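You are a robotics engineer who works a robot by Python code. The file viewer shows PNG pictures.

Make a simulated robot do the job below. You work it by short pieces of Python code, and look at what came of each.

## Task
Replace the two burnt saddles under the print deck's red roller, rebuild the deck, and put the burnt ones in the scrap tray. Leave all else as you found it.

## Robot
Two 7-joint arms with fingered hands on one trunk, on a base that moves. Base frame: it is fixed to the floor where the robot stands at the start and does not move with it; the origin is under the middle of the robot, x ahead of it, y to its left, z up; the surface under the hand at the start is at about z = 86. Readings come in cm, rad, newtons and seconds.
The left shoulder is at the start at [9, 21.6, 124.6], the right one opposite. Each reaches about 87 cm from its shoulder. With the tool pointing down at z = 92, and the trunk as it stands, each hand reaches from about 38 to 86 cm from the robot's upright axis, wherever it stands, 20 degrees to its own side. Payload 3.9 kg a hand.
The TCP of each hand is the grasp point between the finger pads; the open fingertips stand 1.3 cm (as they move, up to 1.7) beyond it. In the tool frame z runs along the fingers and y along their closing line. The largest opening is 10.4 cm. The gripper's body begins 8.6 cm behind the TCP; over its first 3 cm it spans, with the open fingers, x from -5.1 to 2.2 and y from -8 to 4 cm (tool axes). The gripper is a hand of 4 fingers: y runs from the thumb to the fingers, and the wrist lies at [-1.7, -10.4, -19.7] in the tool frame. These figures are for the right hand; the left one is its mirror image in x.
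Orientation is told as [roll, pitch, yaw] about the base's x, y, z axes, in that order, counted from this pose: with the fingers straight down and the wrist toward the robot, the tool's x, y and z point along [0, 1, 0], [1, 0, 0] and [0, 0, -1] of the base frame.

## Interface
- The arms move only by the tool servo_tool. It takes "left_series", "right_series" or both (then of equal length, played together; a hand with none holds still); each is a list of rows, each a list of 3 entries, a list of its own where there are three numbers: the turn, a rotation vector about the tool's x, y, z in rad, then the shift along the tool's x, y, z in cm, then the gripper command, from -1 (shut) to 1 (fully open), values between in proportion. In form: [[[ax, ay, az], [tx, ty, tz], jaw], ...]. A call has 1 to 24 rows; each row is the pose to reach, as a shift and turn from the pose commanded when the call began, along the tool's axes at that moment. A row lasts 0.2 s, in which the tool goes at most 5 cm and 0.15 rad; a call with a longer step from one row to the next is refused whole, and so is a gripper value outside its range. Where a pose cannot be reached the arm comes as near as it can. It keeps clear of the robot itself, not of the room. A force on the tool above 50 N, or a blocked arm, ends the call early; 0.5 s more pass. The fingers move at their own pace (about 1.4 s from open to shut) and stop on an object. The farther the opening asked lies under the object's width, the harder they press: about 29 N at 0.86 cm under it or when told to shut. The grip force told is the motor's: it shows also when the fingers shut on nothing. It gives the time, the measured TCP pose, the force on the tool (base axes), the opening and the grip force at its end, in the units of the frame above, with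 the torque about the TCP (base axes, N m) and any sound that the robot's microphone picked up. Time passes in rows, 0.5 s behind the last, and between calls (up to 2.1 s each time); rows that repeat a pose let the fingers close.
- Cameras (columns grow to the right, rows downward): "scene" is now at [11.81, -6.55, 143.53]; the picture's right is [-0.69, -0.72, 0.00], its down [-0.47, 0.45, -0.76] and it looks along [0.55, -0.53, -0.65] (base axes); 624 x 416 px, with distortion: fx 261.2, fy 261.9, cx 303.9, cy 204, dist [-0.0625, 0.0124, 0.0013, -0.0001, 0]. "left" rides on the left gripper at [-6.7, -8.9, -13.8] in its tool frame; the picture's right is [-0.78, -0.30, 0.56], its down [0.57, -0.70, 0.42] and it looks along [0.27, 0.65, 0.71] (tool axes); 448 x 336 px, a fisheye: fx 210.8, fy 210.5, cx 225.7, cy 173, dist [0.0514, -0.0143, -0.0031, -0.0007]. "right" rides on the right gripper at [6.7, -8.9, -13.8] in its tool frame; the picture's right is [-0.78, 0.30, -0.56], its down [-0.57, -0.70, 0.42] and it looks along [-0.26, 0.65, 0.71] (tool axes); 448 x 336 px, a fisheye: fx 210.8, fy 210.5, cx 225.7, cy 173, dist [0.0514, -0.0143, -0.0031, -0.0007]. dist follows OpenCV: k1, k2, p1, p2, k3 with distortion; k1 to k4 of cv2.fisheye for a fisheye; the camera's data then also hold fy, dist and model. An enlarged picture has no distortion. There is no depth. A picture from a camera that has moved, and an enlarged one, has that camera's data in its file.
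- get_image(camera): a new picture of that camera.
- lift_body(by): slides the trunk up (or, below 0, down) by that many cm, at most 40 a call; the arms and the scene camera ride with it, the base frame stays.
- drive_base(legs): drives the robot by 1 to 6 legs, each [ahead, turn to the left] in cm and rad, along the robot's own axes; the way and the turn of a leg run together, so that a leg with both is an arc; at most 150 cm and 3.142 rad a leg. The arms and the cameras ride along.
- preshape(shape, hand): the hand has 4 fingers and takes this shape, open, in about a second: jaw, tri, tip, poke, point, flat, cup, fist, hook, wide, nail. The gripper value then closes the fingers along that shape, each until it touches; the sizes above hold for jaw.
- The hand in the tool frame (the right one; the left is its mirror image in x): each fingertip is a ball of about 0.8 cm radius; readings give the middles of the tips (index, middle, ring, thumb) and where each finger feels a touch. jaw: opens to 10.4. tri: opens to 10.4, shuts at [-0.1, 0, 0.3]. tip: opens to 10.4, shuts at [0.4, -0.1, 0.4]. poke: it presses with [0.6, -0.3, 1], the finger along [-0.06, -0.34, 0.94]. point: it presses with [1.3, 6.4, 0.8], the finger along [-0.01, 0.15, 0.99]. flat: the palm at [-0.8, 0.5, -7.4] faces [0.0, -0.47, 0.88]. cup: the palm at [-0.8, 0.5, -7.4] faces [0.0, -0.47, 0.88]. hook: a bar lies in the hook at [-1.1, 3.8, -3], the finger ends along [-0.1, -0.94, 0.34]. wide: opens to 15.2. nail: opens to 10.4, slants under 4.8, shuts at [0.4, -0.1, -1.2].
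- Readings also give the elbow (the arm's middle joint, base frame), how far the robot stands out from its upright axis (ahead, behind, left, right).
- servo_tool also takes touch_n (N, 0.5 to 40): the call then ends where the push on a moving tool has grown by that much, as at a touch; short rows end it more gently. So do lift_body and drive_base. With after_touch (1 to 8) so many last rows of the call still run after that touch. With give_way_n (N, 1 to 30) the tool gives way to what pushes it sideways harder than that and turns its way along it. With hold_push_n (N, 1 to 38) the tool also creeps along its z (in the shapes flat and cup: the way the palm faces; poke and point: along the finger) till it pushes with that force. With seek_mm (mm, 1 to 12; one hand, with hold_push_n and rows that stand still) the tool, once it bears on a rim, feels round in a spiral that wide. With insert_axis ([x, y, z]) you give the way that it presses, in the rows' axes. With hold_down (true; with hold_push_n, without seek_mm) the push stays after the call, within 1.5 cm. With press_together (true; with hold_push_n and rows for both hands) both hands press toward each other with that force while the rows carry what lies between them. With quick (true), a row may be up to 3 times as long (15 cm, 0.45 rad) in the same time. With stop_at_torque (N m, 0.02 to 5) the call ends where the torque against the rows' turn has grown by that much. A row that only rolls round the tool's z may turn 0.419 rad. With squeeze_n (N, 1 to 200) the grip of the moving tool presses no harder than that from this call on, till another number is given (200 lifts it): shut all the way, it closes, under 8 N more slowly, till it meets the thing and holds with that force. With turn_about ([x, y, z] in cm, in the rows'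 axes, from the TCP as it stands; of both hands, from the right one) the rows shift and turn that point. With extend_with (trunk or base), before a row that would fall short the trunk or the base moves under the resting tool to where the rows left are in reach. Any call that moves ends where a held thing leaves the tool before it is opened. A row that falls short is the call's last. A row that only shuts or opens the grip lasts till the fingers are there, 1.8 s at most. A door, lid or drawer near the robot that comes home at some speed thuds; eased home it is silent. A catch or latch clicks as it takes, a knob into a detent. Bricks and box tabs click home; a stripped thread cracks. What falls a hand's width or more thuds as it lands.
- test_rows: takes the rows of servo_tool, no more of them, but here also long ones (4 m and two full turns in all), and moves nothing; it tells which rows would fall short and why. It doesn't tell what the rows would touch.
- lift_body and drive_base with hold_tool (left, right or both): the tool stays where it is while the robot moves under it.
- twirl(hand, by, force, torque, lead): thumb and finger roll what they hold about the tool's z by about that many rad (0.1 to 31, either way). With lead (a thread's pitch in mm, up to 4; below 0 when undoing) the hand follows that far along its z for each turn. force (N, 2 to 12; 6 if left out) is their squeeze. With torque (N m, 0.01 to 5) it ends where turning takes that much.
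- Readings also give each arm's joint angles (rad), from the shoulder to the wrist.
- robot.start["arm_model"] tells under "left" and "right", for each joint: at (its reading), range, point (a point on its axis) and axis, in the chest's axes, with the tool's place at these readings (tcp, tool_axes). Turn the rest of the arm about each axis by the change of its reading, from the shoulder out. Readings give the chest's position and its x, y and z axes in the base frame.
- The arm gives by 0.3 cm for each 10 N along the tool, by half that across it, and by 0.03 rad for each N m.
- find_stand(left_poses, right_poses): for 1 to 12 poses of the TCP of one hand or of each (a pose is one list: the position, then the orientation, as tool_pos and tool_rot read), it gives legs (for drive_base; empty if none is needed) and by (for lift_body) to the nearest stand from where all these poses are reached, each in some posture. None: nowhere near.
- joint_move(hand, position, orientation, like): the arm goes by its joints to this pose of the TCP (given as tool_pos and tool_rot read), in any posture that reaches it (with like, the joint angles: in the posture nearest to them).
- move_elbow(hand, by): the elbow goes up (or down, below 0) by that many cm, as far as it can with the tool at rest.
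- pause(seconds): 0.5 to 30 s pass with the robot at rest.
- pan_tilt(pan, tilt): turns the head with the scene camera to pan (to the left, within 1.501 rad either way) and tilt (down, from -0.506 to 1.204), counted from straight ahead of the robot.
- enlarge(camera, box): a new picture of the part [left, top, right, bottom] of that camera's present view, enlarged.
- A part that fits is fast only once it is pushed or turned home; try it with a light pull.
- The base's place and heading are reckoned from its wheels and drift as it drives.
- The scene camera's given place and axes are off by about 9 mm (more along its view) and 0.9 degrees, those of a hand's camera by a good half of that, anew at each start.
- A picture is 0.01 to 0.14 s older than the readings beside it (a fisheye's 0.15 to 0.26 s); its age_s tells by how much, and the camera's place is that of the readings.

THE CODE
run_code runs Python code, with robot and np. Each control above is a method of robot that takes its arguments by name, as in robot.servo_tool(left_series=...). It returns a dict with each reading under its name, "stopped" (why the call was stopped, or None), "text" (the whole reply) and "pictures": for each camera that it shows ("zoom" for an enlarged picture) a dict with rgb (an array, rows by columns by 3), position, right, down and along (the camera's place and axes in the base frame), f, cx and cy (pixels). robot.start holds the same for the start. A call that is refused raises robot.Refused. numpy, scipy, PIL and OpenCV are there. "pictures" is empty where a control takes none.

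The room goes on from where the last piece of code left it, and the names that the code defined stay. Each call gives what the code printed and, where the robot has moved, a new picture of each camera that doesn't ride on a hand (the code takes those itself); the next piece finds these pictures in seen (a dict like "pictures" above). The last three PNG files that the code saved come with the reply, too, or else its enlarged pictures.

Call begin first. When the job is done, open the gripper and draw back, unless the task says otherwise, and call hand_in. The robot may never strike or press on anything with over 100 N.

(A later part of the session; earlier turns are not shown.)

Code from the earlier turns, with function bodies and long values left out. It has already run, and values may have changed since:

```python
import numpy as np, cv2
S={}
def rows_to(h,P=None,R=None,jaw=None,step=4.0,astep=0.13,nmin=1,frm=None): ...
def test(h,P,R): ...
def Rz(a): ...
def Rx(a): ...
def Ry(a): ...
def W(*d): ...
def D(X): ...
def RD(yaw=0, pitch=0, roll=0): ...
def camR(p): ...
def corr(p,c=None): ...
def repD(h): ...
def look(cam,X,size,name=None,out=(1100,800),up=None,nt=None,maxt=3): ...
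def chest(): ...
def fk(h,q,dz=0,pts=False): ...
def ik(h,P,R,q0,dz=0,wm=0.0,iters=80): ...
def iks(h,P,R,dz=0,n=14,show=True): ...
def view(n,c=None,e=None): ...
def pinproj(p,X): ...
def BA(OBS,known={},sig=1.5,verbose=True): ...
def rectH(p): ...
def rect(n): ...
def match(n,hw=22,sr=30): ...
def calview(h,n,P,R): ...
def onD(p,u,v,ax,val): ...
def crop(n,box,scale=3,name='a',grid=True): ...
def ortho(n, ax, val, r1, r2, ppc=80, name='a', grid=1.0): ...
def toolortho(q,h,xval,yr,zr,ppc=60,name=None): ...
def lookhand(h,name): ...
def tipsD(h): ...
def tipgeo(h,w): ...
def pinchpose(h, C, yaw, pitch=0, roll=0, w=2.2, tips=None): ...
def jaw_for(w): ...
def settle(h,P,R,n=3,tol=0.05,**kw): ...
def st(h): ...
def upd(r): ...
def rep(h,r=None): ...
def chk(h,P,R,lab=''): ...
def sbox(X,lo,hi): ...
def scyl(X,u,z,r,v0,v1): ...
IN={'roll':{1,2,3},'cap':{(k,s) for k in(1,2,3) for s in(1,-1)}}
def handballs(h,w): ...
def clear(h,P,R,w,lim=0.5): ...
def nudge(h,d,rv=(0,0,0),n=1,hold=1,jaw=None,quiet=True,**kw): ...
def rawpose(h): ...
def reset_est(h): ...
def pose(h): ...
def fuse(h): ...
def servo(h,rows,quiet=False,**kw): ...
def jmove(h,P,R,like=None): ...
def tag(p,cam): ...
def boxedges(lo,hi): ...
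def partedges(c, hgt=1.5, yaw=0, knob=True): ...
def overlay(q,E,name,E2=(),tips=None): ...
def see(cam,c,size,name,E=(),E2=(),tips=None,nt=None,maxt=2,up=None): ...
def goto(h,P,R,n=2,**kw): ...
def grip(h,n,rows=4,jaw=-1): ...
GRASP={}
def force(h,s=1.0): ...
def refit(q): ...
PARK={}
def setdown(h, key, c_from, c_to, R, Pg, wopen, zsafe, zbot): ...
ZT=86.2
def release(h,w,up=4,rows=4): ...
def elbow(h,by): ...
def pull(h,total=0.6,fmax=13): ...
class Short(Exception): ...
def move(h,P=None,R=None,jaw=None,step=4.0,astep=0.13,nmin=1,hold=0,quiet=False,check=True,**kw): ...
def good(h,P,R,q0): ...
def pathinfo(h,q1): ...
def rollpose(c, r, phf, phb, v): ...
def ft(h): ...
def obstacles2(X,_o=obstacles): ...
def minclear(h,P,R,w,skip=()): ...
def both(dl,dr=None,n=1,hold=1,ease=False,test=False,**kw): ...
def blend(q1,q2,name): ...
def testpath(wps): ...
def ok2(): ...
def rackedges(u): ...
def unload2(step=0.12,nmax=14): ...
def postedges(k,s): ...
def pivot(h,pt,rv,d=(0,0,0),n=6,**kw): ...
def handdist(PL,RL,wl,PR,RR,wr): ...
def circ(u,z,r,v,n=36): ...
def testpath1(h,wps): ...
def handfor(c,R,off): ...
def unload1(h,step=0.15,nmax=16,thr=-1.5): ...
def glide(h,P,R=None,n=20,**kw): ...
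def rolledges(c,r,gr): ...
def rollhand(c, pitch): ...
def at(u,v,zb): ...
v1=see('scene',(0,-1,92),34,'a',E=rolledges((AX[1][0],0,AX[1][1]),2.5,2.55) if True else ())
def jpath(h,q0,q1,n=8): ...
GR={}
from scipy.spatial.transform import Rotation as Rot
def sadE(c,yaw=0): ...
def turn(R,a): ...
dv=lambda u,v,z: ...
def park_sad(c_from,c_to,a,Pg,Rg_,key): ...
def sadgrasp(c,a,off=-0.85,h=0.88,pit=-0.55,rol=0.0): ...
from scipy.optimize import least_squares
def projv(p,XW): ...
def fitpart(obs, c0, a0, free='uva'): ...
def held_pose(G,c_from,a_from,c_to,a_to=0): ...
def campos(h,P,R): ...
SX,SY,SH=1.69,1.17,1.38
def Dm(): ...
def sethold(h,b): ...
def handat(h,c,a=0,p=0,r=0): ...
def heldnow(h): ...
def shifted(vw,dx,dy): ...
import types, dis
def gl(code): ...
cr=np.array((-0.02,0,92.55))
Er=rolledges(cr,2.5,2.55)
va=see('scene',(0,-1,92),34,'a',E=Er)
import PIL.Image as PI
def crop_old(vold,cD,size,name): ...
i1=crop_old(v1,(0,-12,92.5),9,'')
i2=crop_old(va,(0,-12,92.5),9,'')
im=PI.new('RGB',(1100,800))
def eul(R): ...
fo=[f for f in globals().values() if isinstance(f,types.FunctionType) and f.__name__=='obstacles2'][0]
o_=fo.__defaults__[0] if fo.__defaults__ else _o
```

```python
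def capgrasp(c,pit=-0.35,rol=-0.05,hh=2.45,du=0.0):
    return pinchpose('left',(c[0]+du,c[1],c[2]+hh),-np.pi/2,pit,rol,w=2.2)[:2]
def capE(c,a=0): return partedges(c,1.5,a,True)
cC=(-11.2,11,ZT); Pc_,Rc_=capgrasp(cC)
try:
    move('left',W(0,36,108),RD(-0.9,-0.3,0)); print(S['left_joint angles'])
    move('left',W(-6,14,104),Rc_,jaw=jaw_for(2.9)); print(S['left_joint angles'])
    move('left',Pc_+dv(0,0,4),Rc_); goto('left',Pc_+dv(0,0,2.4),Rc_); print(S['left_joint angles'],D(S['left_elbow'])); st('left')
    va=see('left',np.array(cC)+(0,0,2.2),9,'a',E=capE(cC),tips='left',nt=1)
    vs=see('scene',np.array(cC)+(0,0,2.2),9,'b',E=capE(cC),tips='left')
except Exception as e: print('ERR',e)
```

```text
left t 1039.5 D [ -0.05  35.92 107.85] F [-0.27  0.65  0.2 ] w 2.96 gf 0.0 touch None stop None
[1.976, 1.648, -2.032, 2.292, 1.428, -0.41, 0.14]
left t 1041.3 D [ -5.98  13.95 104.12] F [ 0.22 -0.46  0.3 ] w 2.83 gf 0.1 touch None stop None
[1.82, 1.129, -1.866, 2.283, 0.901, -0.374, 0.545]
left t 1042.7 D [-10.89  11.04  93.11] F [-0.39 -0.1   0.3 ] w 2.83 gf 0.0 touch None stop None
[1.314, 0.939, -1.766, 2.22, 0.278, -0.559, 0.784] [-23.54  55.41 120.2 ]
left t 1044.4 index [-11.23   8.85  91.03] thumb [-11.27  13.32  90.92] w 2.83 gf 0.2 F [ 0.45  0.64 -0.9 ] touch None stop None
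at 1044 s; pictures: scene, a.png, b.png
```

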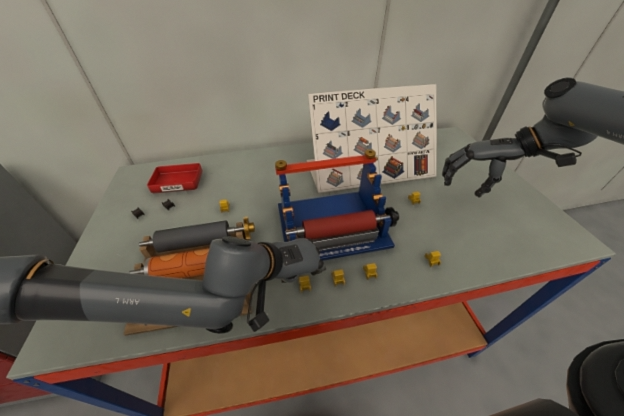

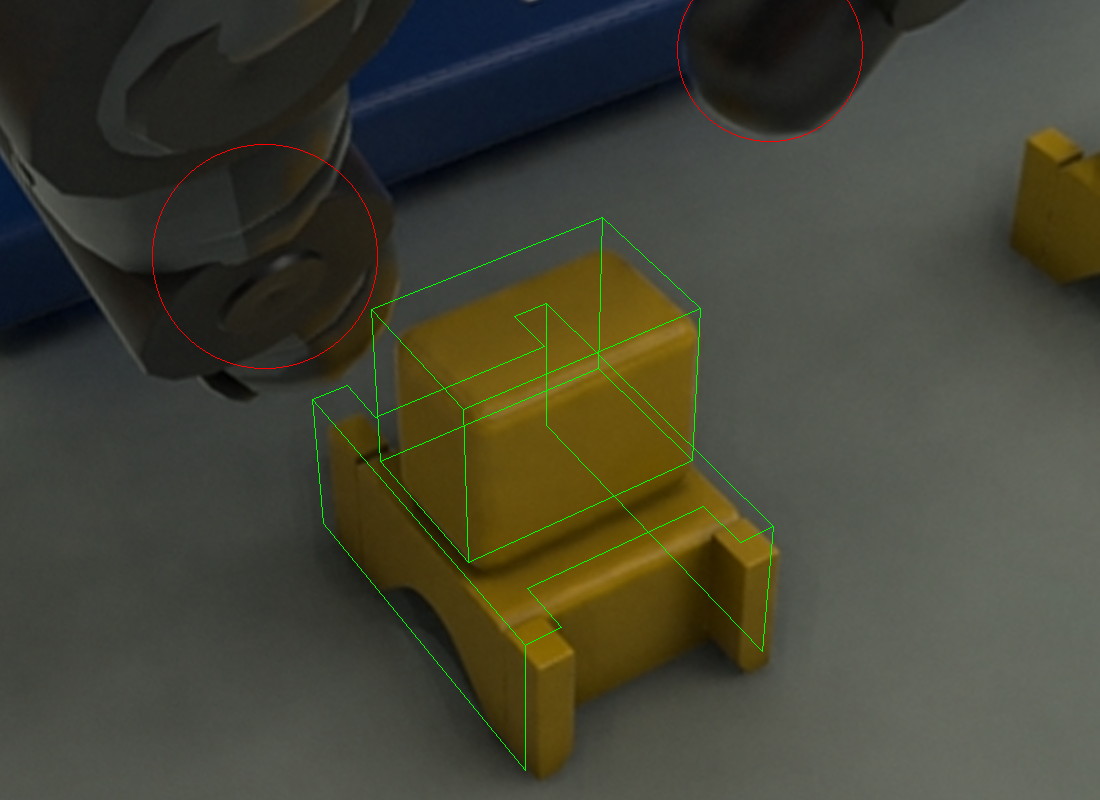

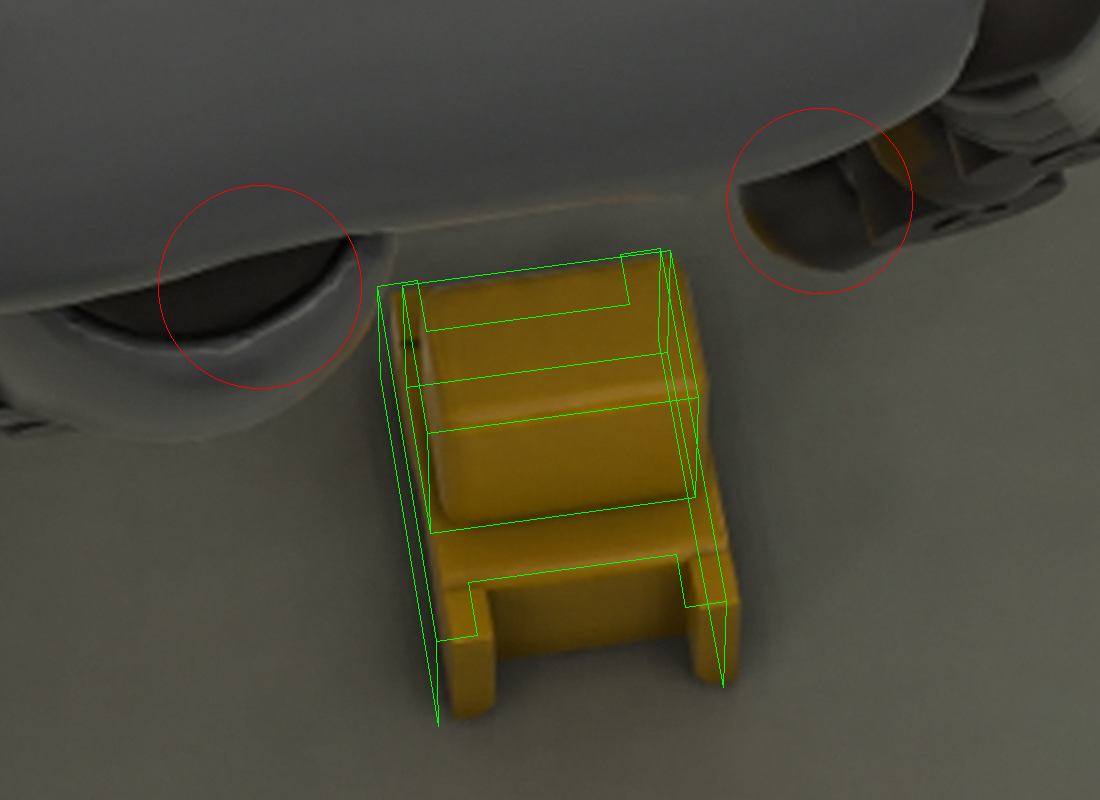

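```python
def pickcap(cC,pit=-0.35,rol=-0.05,hh=2.45,sq=10,name='a'):
    Pc_,Rc_=capgrasp(cC,pit,rol,hh)
    goto('left',Pc_+dv(0,0,1.6),Rc_); glide('left',Pc_,Rc_,n=7,touch_n=2)
    if S['stopped']: print('STOPPED'); return None
    grip('left',sq,rows=6)
    sethold('left',dict(u=cC[0],v=cC[1],z=cC[2],a=0,p=0,r=0))
    nudge('left',(0,0,1.5),n=4); st('left')
    c,e=heldnow('left')
    return see('left',c+(0,0,1.5),8,name,E=capE(c),tips='left',nt=1)
cC=(-11.27,10.92,ZT)
va=pickcap(cC)
c,e=heldnow('left')
vs=see('scene',c+(0,0,1.5),8,'b',E=capE(c),tips='left')
```

```text
[-10.98  11.04  89.08] [ 0.03 -0.1  -0.3 ] [-0.02  0.01  0.02] 2.83 0.0 
left t 1049.0 index [-11.24   9.39  88.63] thumb [-11.15  12.6   88.7 ] w 1.62 gf 10.4 F [-0.1  -0.03  0.1 ] touch [[-0.74, 1.12, 0.4], None, None, [-0.09, -1.06, 0.28]] stop None
left t 1050.2 index [-11.24   9.38  90.12] thumb [-11.17  12.67  90.06] w 1.62 gf 10.3 F [ 0.92  0.04 -0.1 ] touch [[-0.69, 1.03, 0.36], None, None, [-0.11, -1.1, 0.33]] stop None
at 1050 s; pictures: scene, a.png, b.png
```

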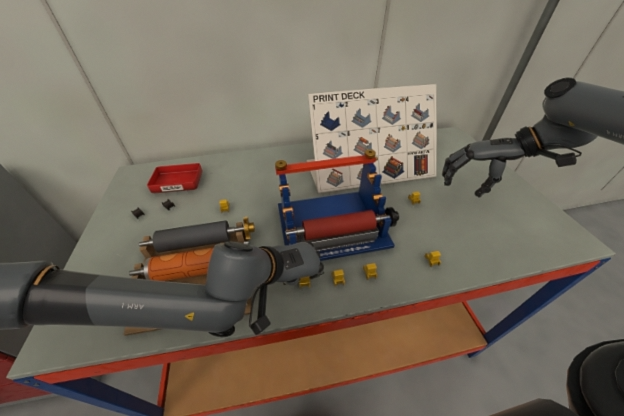

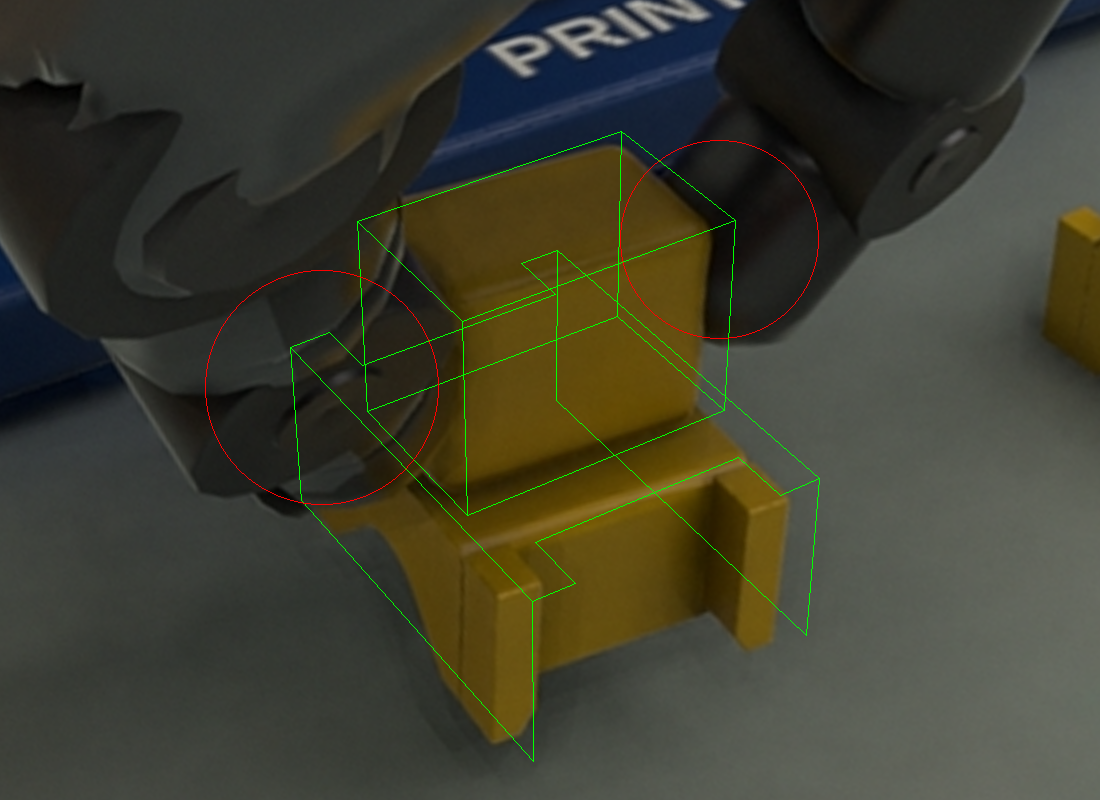

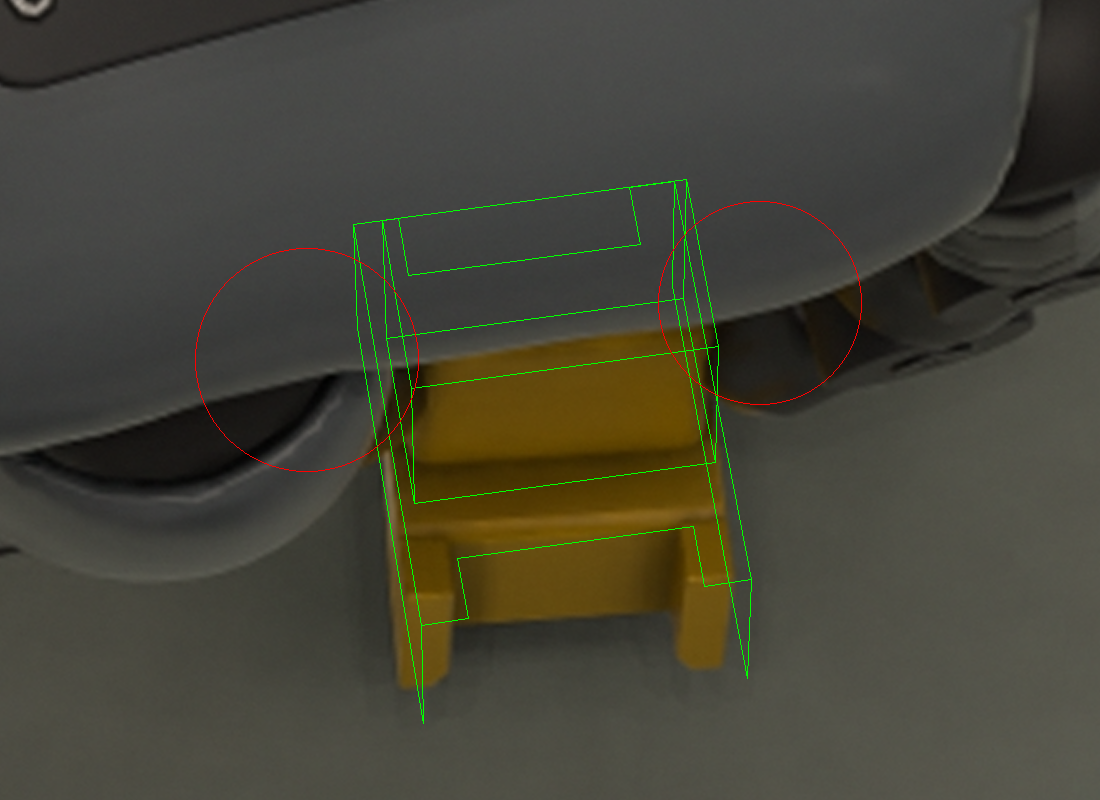

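```python
CH=1.47
NLT,NLB,NRT,NRB,NLI,NRI=(-SX,SY,CH),(-SX,SY,0),(-SX,-SY,CH),(-SX,-SY,0),(-SX,0.84,CH),(-SX,-0.84,CH)
FLT,FLB,FRT,FRB=(SX,SY,CH),(SX,SY,0),(SX,-SY,CH),(SX,-SY,0)
obs=[(va,m,p) for m,p in ((NLT,(497,596)),(NLB,(493,745)),(NRT,(787,497)),(NRB,(772,641)),(NRI,(750,512)),(NLI,(541,583)))]
b=fitpart(obs,c,0,'uvzapr')
obs+=[(shifted(vs,15,-10),m,p) for m,p in ((NLT,(397,597)),(NLB,(399,688)),(NRT,(729,578)),(NRB,(722,666)),(NLI,(454,594)),(NRI,(686,579)))]
b=fitpart(obs,c,0,'uvzapr'); print(c)
sethold('left',b)
nudge('left',(0,0,9.5),n=5)
Ph,Rh=handat('left',(-1.5,11.98,97.5)); move('left',Ph,Rh,step=2.5)
Ph,Rh=handat('left',(-0.15,11.98,94.75)); move('left',Ph+dv(0,0,1),Rh,step=2); goto('left',Ph,Rh); st('left'); print(eul(Rh))
c,e=heldnow('left'); print(c,e)
move('right',W(-3,-16,103),RD(1.0,0,0.2)); move('right',W(-3,-6,101),RD(1.1,0,0.3)); print(S['right_joint angles'])
va=see('left',c+(0,0,0.3),8,'a',E=capE(c),E2=postedges(1,1),nt=1)
vs=see('scene',c+(0,0,0.3),8,'b',E=capE(c),E2=postedges(1,1))
vb=see('right',c+(0,0,0.3),8,'c',E=capE(c),E2=postedges(1,1),nt=1)
```

```text
{'u': -10.888, 'v': 10.817, 'z': 87.528, 'a': -0.088, 'p': -0.049, 'r': 0.006} rms 1.0
{'u': -11.146, 'v': 11.056, 'z': 87.826, 'a': -0.072, 'p': -0.049, 'r': 0.02} rms 2.9
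[-11.27  10.91  87.69]
left t 1053.0 D [ -1.16  12.03 100.27] F [-0.63  0.04  0.1 ] w 1.6 gf 9.6 touch [[-0.68, 0.93, 0.39], None, None, [-0.22, -1.15, 0.32]] stop None
left t 1053.8 D [ 0.16 12.04 98.52] F [-0.47  0.6  -0.8 ] w 1.6 gf 10.2 touch [[-0.69, 0.94, 0.42], None, None, [-0.23, -1.1, 0.32]] stop None
left t 1054.7 index [-0.   10.34 97.08] thumb [-0.17 13.62 96.95] w 1.6 gf 10.2 F [ 0.01 -0.82  0.2 ] touch [[-0.72, 0.97, 0.37], None, None, [-0.18, -1.01, 0.26]] stop None
[-1.29 -0.31 -0.07]
[-0.14 11.97 94.75] [-0. -0. -0.]
right t 1055.9 D [ -3.02 -15.97 103.02] F [ 0.17  0.15 -1.  ] w 5.86 gf 0.1 touch None stop None
right t 1056.9 D [ -2.95  -5.95 100.98] F [ 0.61 -0.36  0.2 ] w 5.86 gf 0.0 touch None stop None
[1.03, 1.67, -1.129, 1.957, 2.505, -0.747, -0.918]
at 1057 s; pictures: scene, a.png, b.png, c.png
```

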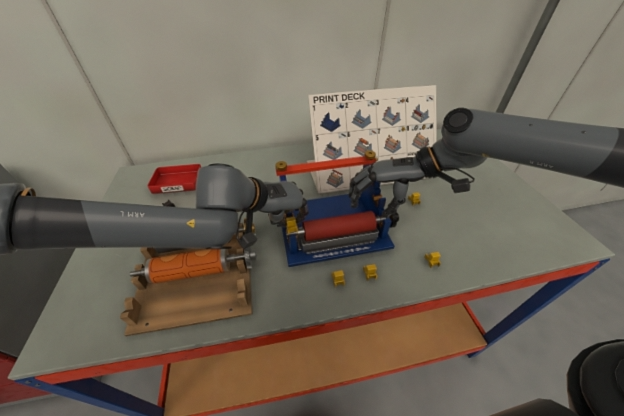

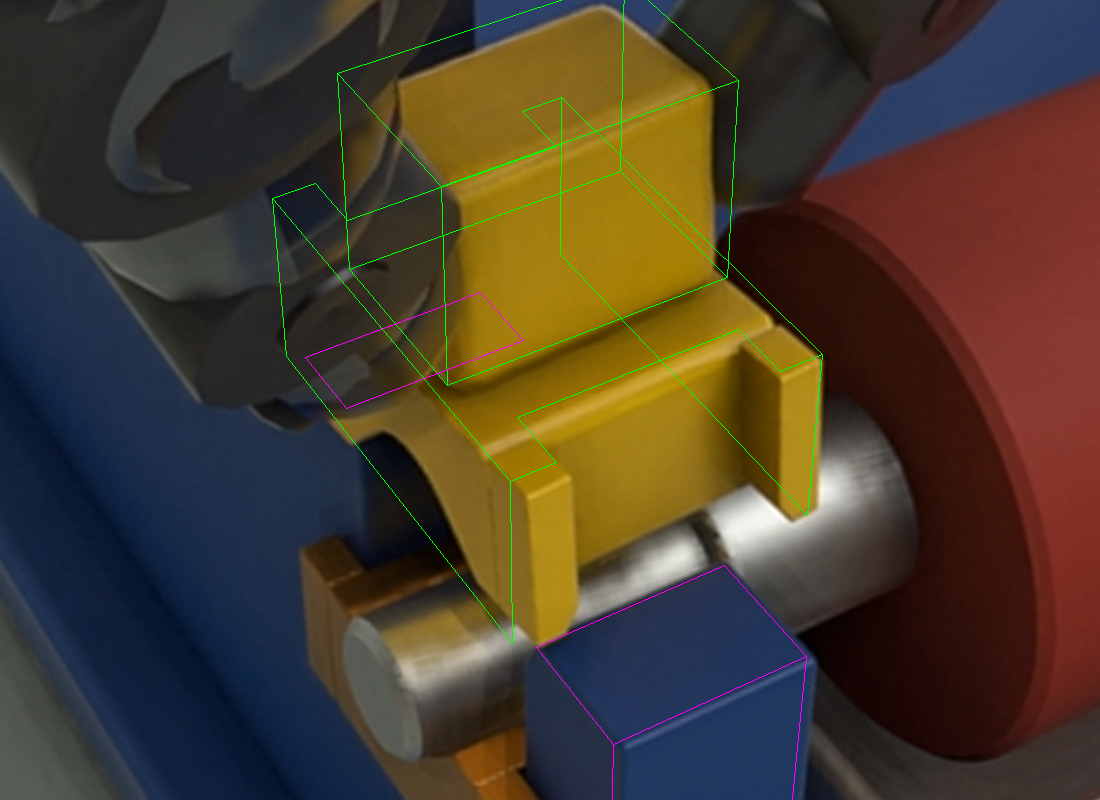

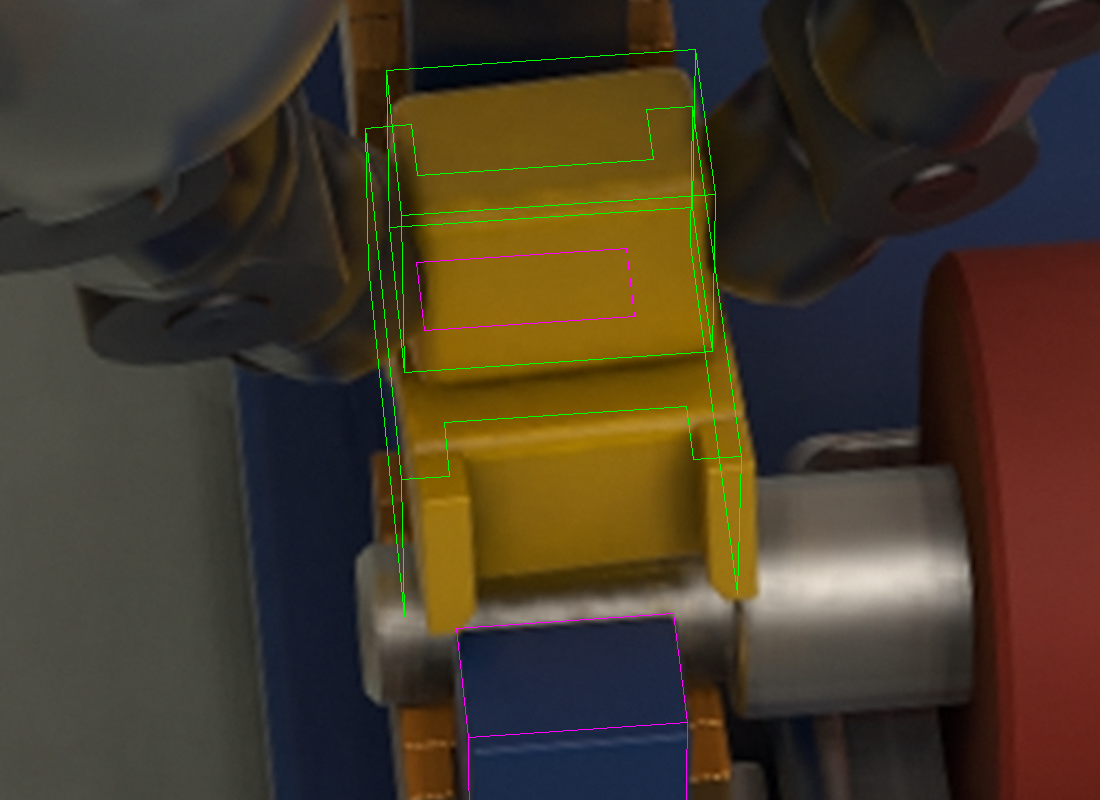

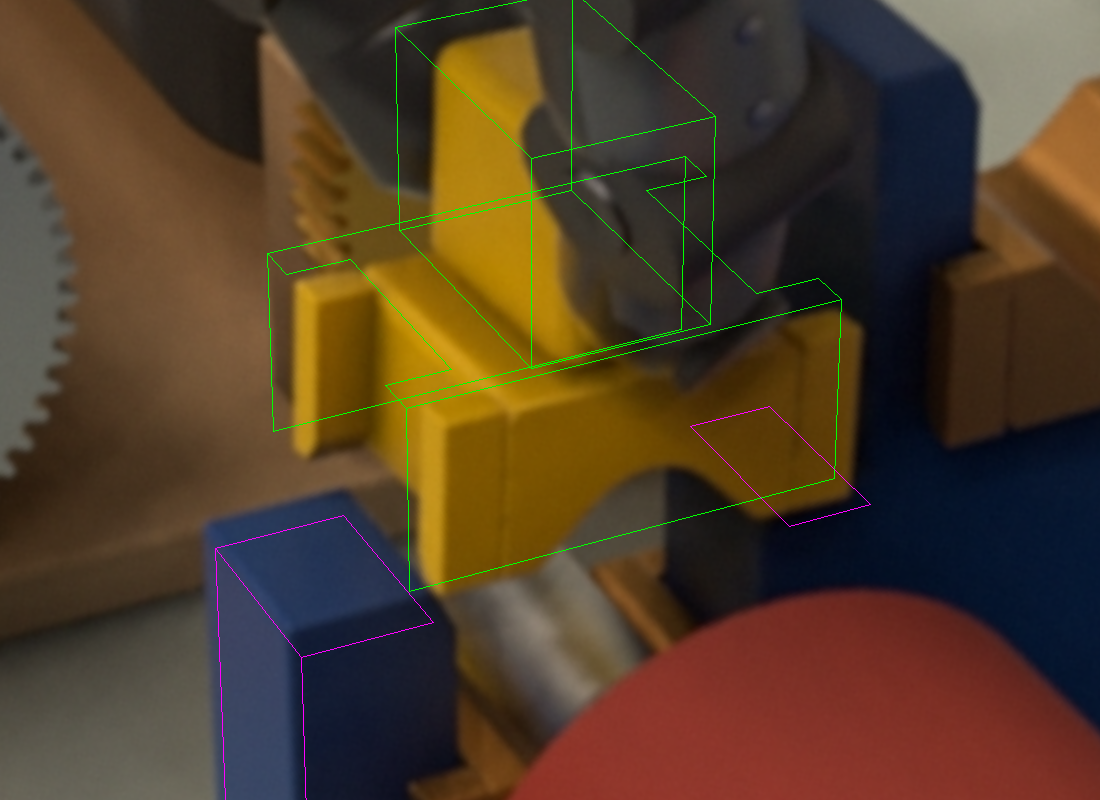

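```python
obs=[(shifted(va,2,2),m,p) for m,p in ((NLT,(526,494)),(NLB,(527,648)),(NRT,(821,364)),(NRB,(812,513)),(NRI,(783,378)),(NLI,(571,479)))]
obs+=[(shifted(vs,0,2),m,p) for m,p in ((NLT,(423,499)),(NLB,(429,633)),(NRT,(756,462)),(NRB,(754,596)),(NLI,(470,495)),(NRI,(708,467)))]
obs+=[(shifted(vb,0,-24),m,p) for m,p in ((NLT,(295,281)),(NLB,(296,450)),(NRT,(446,425)),(NRB,(446,596)),(FRT,(863,326)),(FRB,(853,496)))]
b=fitpart(obs,c,0,'uvzapr'); sethold('left',b)
Ph,Rh=handat('left',(-0.02,11.98,94.45)); goto('left',Ph,Rh,n=2)
Ph,Rh=handat('left',(-0.02,11.98,93.3)); glide('left',Ph,Rh,n=10,touch_n=2.5); print(S['stopped']); c,e=heldnow('left'); print(c,e)
vs=see('scene',c+(0,0,1),8,'b',E=capE(c),E2=postedges(1,1))
vb=see('right',c+(0,0,1),8,'c',E=capE(c),E2=postedges(1,1),nt=1)
```

```text
{'u': -0.018, 'v': 11.847, 'z': 94.418, 'a': 0.033, 'p': 0.032, 'r': -0.015} rms 3.7
[ 0.08 12.12 96.37] [-0.47  0.6   0.2 ] [-0.01  0.04 -0.02] 1.6 10.0 
None
[-0.03 11.99 93.29] [-0.  0.  0.]
at 1060 s; pictures: scene, b.png, c.png
```

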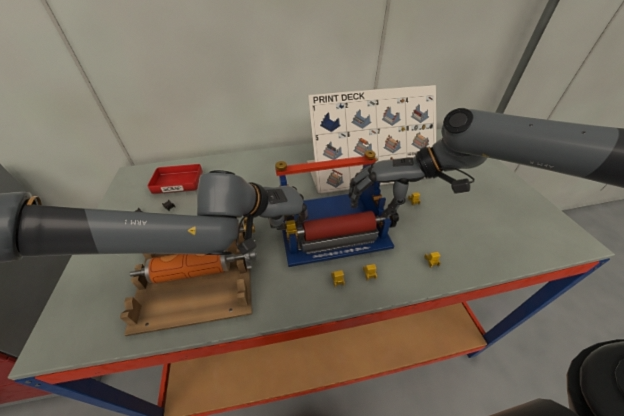

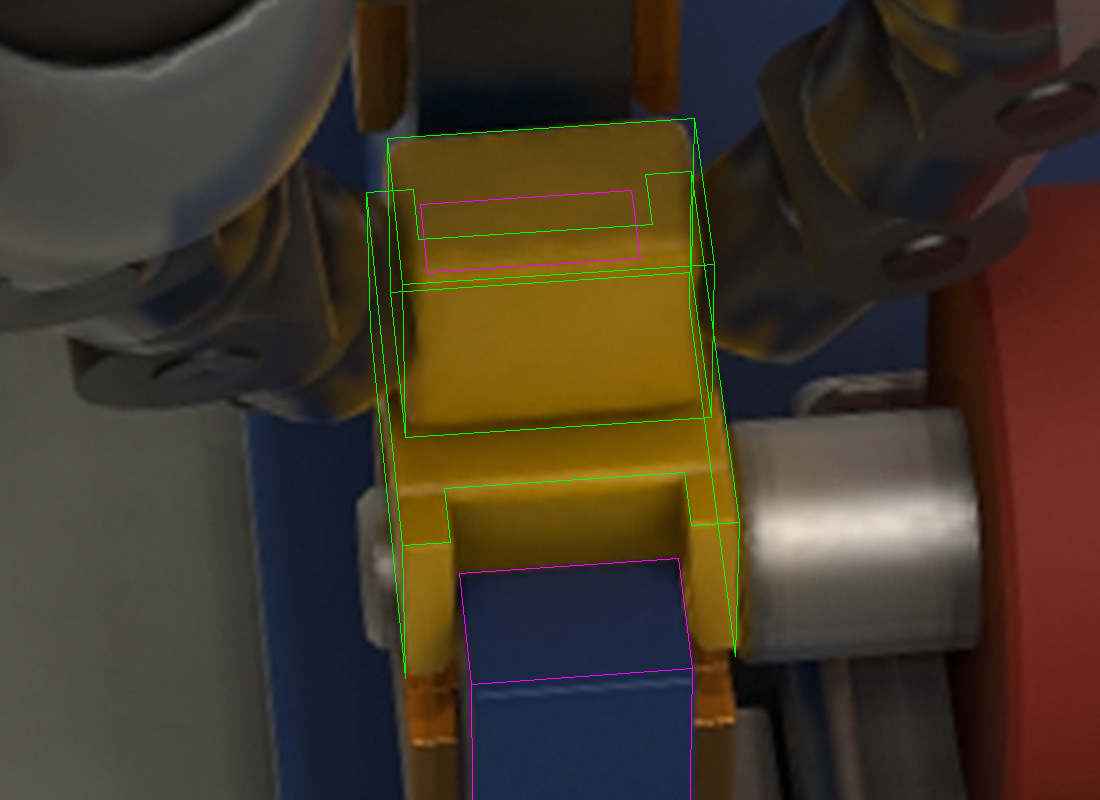

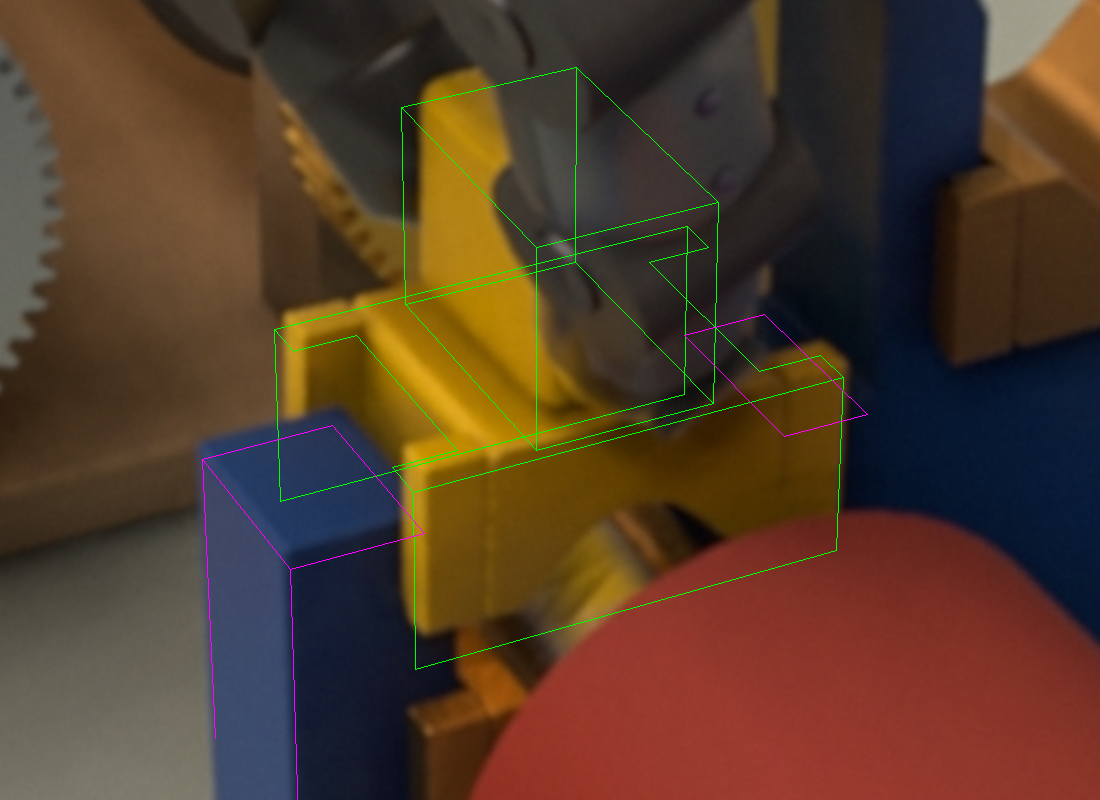

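```python
def pushcap(zend,fmax=10,step=0.15,h='left'):
    for i in range(14):
        nudge(h,(0,0,-step),n=1,hold=2); F,T=ft(h)
        P_=D(rawpose(h)[0]); c_,_=heldnow(h)
        print(round(c_[2],2),P_,F,S[h+'_grip_width'],S[h+'_grip_force'])
        if F[2]>fmax or c_[2]<zend: break
pushcap(92.3,8)
c=np.array((-0.02,11.98,92.65))
vs=see('scene',c+(0,0,1),8,'b',E=capE(c),E2=postedges(1,1))
vb=see('right',c+(0,0,1),8,'c',E=capE(c),E2=postedges(1,1),nt=1)
```

```text
93.13 [ 0.07 12.13 96.15] [ 0.1   0.03 -0.6 ] 1.6 10.3
92.99 [ 0.03 12.03 96.08] [0.19 0.05 0.4 ] 1.6 9.5
92.81 [ 0.08 12.09 95.78] [-0.24 -0.27 -0.8 ] 1.6 10.1
92.65 [-0.03 12.17 95.65] [ 0.84  0.33 -0.8 ] 1.6 10.0
92.51 [-0.12 12.09 95.63] [ 0.54 -0.89  0.2 ] 1.6 10.0
92.38 [-0.12 12.07 95.58] [-0.03  0.51  1.5 ] 1.6 9.9
   !! heard: snap
92.28 [-0.12 12.08 95.59] [1.01 0.89 4.2 ] 1.61 10.0
at 1065 s; pictures: scene, b.png, c.png
```

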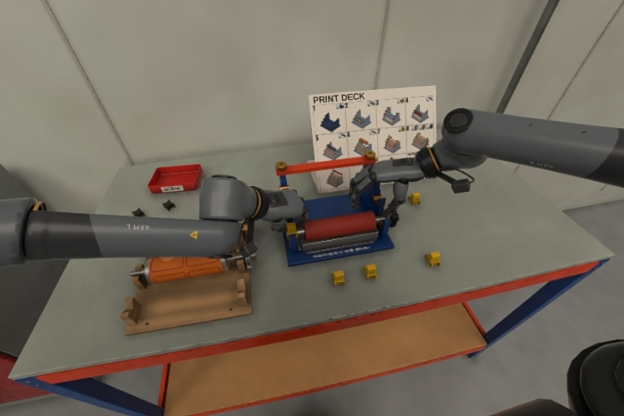

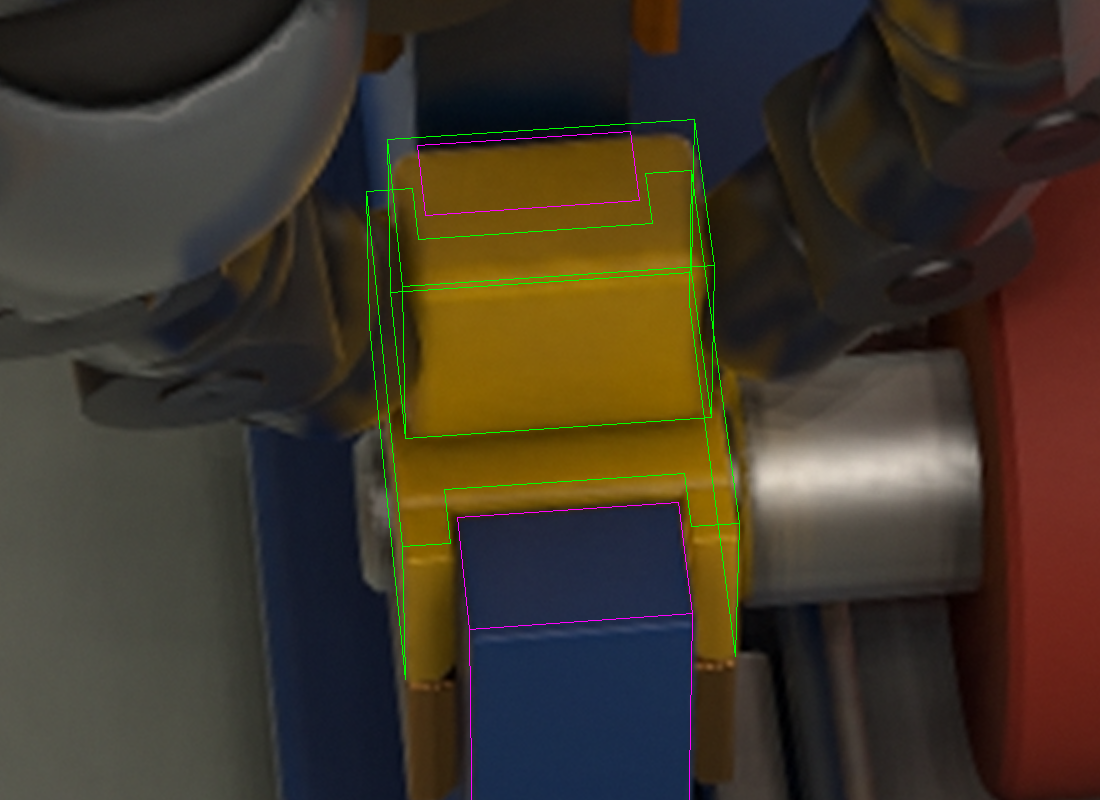

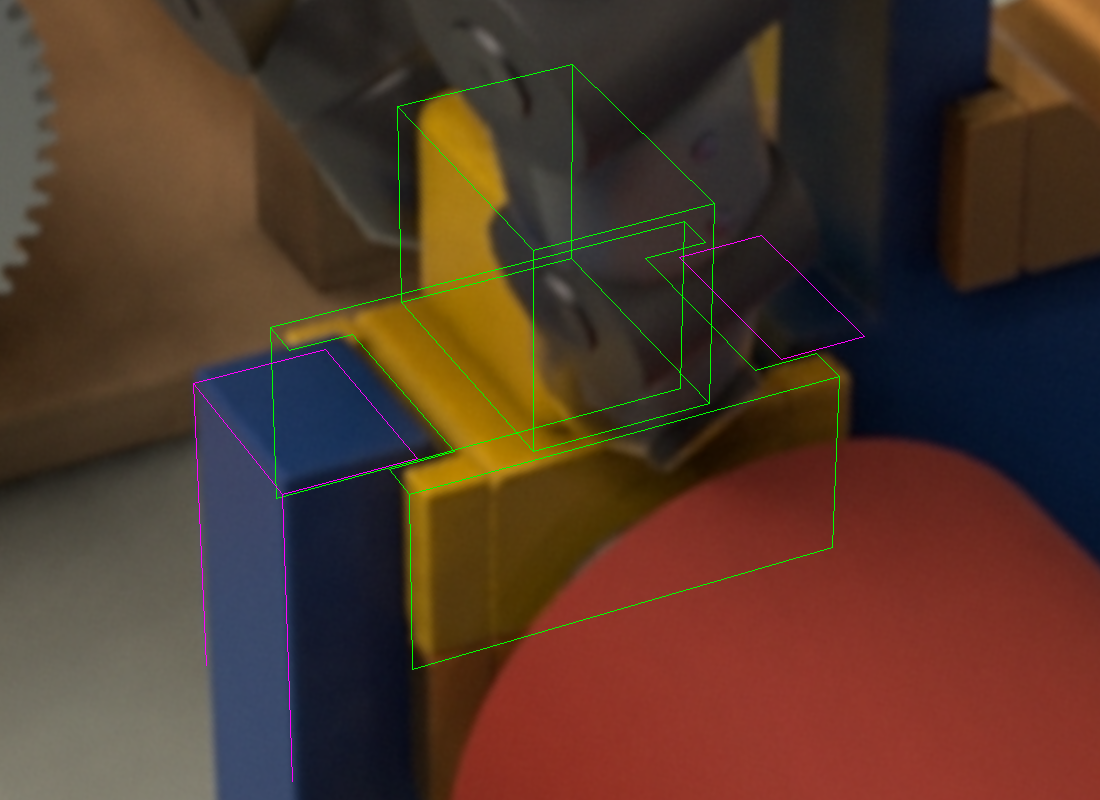

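```python
def letgo(h,w,up=4):
    servo(h,[[[0,0,0],[0,0,0],jaw_for(w)]]*4,quiet=True); st(h)
    nudge(h,(0,0,up),n=max(2,int(up/0.8))); upd(robot.pause(seconds=0.5)); reset_est(h)
nudge('left',(0,0,0.2),n=1,hold=0)
letgo('left',2.7,5); IN['cap'].add((1,1))
move('right',W(-3,-16,104),RD(1.0,0,0.2)); move('right',W(2,-34,103),RD(0.9,0,0.2)); print(S['right_joint angles'])
cC=(-11.2,-21.8,ZT); Pc_,Rc_=capgrasp(cC,-0.4,-0.08,2.55)
try:
    nudge('left',(-3,0,3),n=2)
    move('left',W(-8,-8,103),Rc_,jaw=jaw_for(2.9)); print(S['left_joint angles'])
    move('left',Pc_+dv(0,0,10),Rc_); move('left',Pc_+dv(0,0,4),Rc_); goto('left',Pc_+dv(0,0,2.4),Rc_); print(S['left_joint angles'],D(S['left_elbow'])); st('left')
    va=see('left',np.array(cC)+(0,0,2.2),9,'a',E=capE(cC),tips='left',nt=1)
    vb=see('right',np.array(cC)+(0,0,2.2),9,'b',E=capE(cC),tips='left',nt=1)
except Exception as e: print('ERR',e)
```

```text
left t 1067.0 index [-0.19  9.93 95.19] thumb [-0.47 14.26 94.99] w 2.62 gf 0.1 F [ 0.01 -0.41 -0.3 ] touch None stop None
right t 1070.7 D [ -3.02 -16.04 104.02] F [-0.32  0.02 -0.3 ] w 5.86 gf 0.1 touch None stop None
right t 1072.1 D [  1.92 -33.98 102.87] F [ 0.16  0.56 -0.3 ] w 5.86 gf 0.1 touch None stop None
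[1.059, 1.545, -1.124, 1.025, 2.545, -1.332, -1.222]
left t 1074.8 D [ -8.01  -7.97 102.91] F [-1.26 -0.33  0.6 ] w 2.73 gf 0.2 touch None stop None
[1.724, 0.424, -1.646, 1.85, 0.695, -0.656, 0.857]
left t 1076.2 D [-11.06 -21.63  99.12] F [0.41 0.42 1.1 ] w 2.73 gf 0.1 touch None stop None
left t 1077.2 D [-10.96 -21.64  93.23] F [-0.99 -0.57 -0.3 ] w 2.73 gf 0.1 touch None stop None
[1.593, -0.173, -1.749, 1.21, 0.581, -0.583, 0.934] [-22.12  24.01 118.96]
left t 1078.9 index [-11.23 -23.97  91.2 ] thumb [-11.29 -19.48  90.92] w 2.73 gf 0.1 F [ 0.53 -0.07  0.  ] touch None stop None
at 1079 s; pictures: scene, a.png, b.png
```

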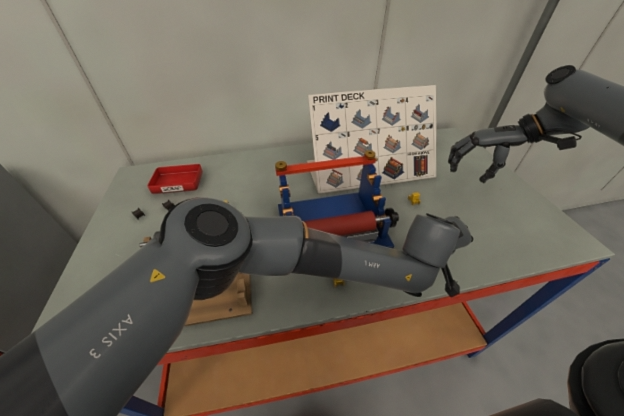

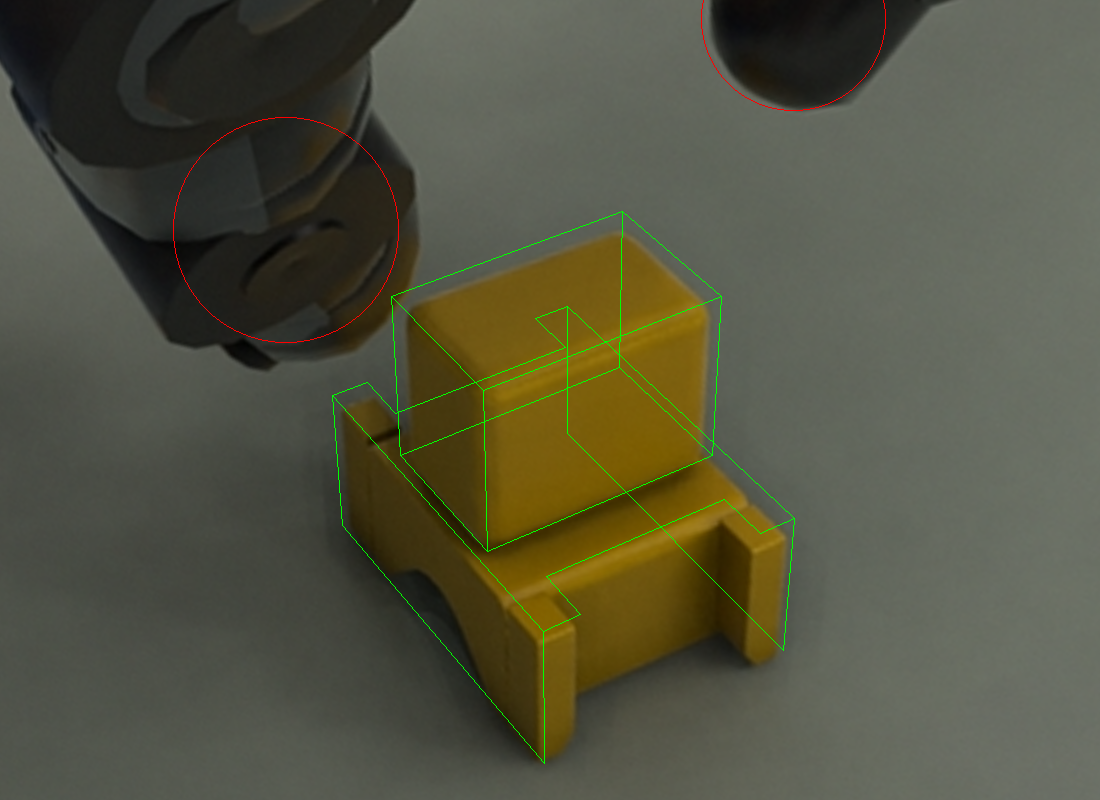

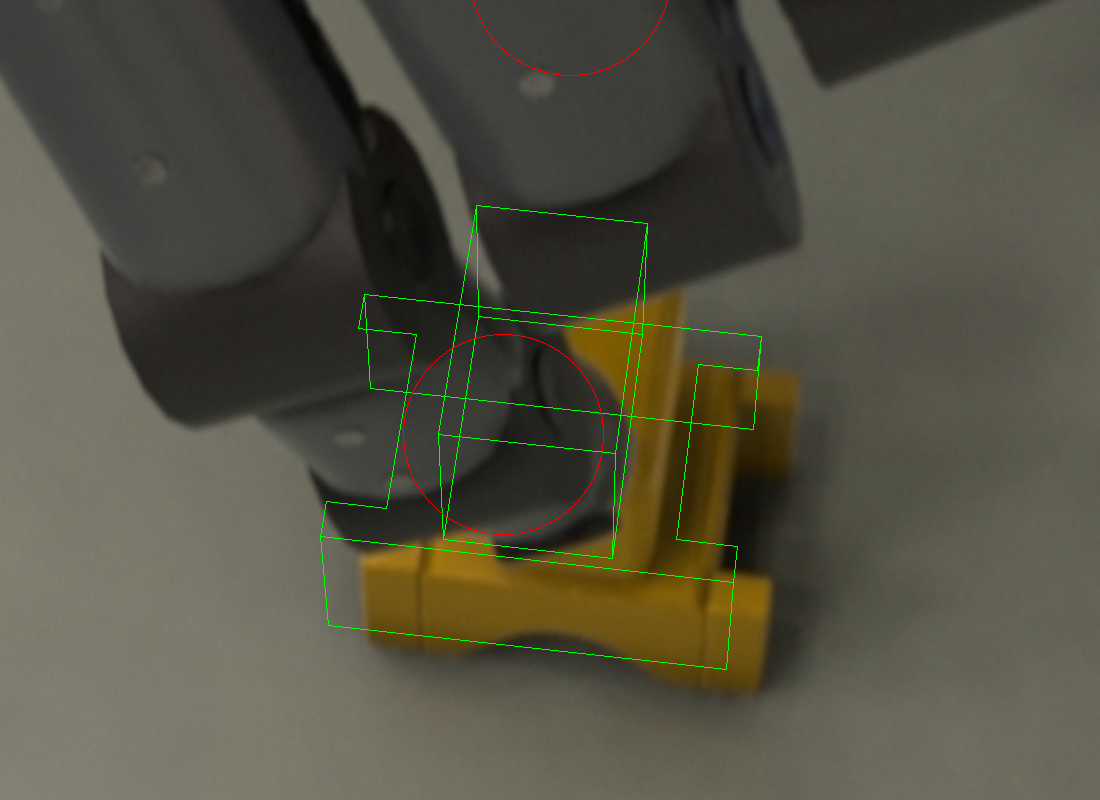

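```python
cC=(-11.2,-21.82,ZT)
va=pickcap(cC,-0.4,-0.08,2.55)
c,e=heldnow('left'); sethold('left',dict(u=c[0]+0.1,v=c[1],z=c[2]-0.1,a=-0.05,p=-0.02,r=0))
nudge('left',(0,0,10),n=5)
Ph,Rh=handat('left',(-1.5,-11.98,97.8)); move('left',Ph,Rh,step=2.5)
Ph,Rh=handat('left',(-0.15,-11.98,94.85)); move('left',Ph+dv(0,0,1),Rh,step=2); goto('left',Ph,Rh); st('left'); print(eul(Rh))
c,e=heldnow('left'); print(c,e)
move('right',W(-2,-30,102),RD(0.8,0,0.2)); print(S['right_joint angles'])
va=see('left',c+(0,0,0.3),8,'b',E=capE(c),E2=postedges(1,-1),nt=1)
vb=see('right',c+(0,0,0.3),8,'c',E=capE(c),E2=postedges(1,-1),nt=1)
```

```text
[-10.95 -21.7   89.17] [-0.26 -0.17  0.3 ] [0.03 0.02 0.  ] 2.73 0.0 
left t 1083.5 index [-11.21 -23.42  88.75] thumb [-11.09 -19.99  88.64] w 1.8 gf 10.5 F [0.31 0.39 0.  ] touch [[-0.57, 0.93, 0.43], None, None, [-0.15, -1.25, 0.35]] stop None
left t 1084.7 index [-11.21 -23.43  90.26] thumb [-11.1  -19.99  90.15] w 1.8 gf 10.1 F [-0.6  -0.88  0.8 ] touch [[-0.56, 1.01, 0.4], None, None, [-0.13, -1.22, 0.3]] stop None
left t 1088.2 D [ -1.3  -11.91 100.95] F [-0.05 -0.22  0.1 ] w 1.67 gf 9.8 touch [[-0.76, 0.98, 0.35], None, None, [-0.21, -1.14, 0.27]] stop None
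left t 1088.9 D [  0.06 -11.83  98.93] F [-0.66  0.55 -1.4 ] w 1.67 gf 9.9 touch [[-0.72, 1.02, 0.43], None, None, [-0.14, -1.12, 0.37]] stop None
left t 1090.6 index [ -0.11 -13.6   97.5 ] thumb [ -0.25 -10.24  97.31] w 1.67 gf 10.1 F [-0.31 -0.39 -0.6 ] touch [[-0.73, 1.08, 0.39], None, None, [-0.21, -1.11, 0.28]] stop None
[-1.31 -0.38 -0.08]
[ -0.13 -11.99  94.84] [ 0. -0. -0.]
right t 1091.6 D [ -1.98 -29.97 102.06] F [0.1  0.03 0.9 ] w 5.86 gf 0.0 touch None stop None
[0.969, 1.791, -1.152, 1.466, 2.618, -1.052, -1.084]
at 1092 s; pictures: scene, a.png, b.png, c.png
```

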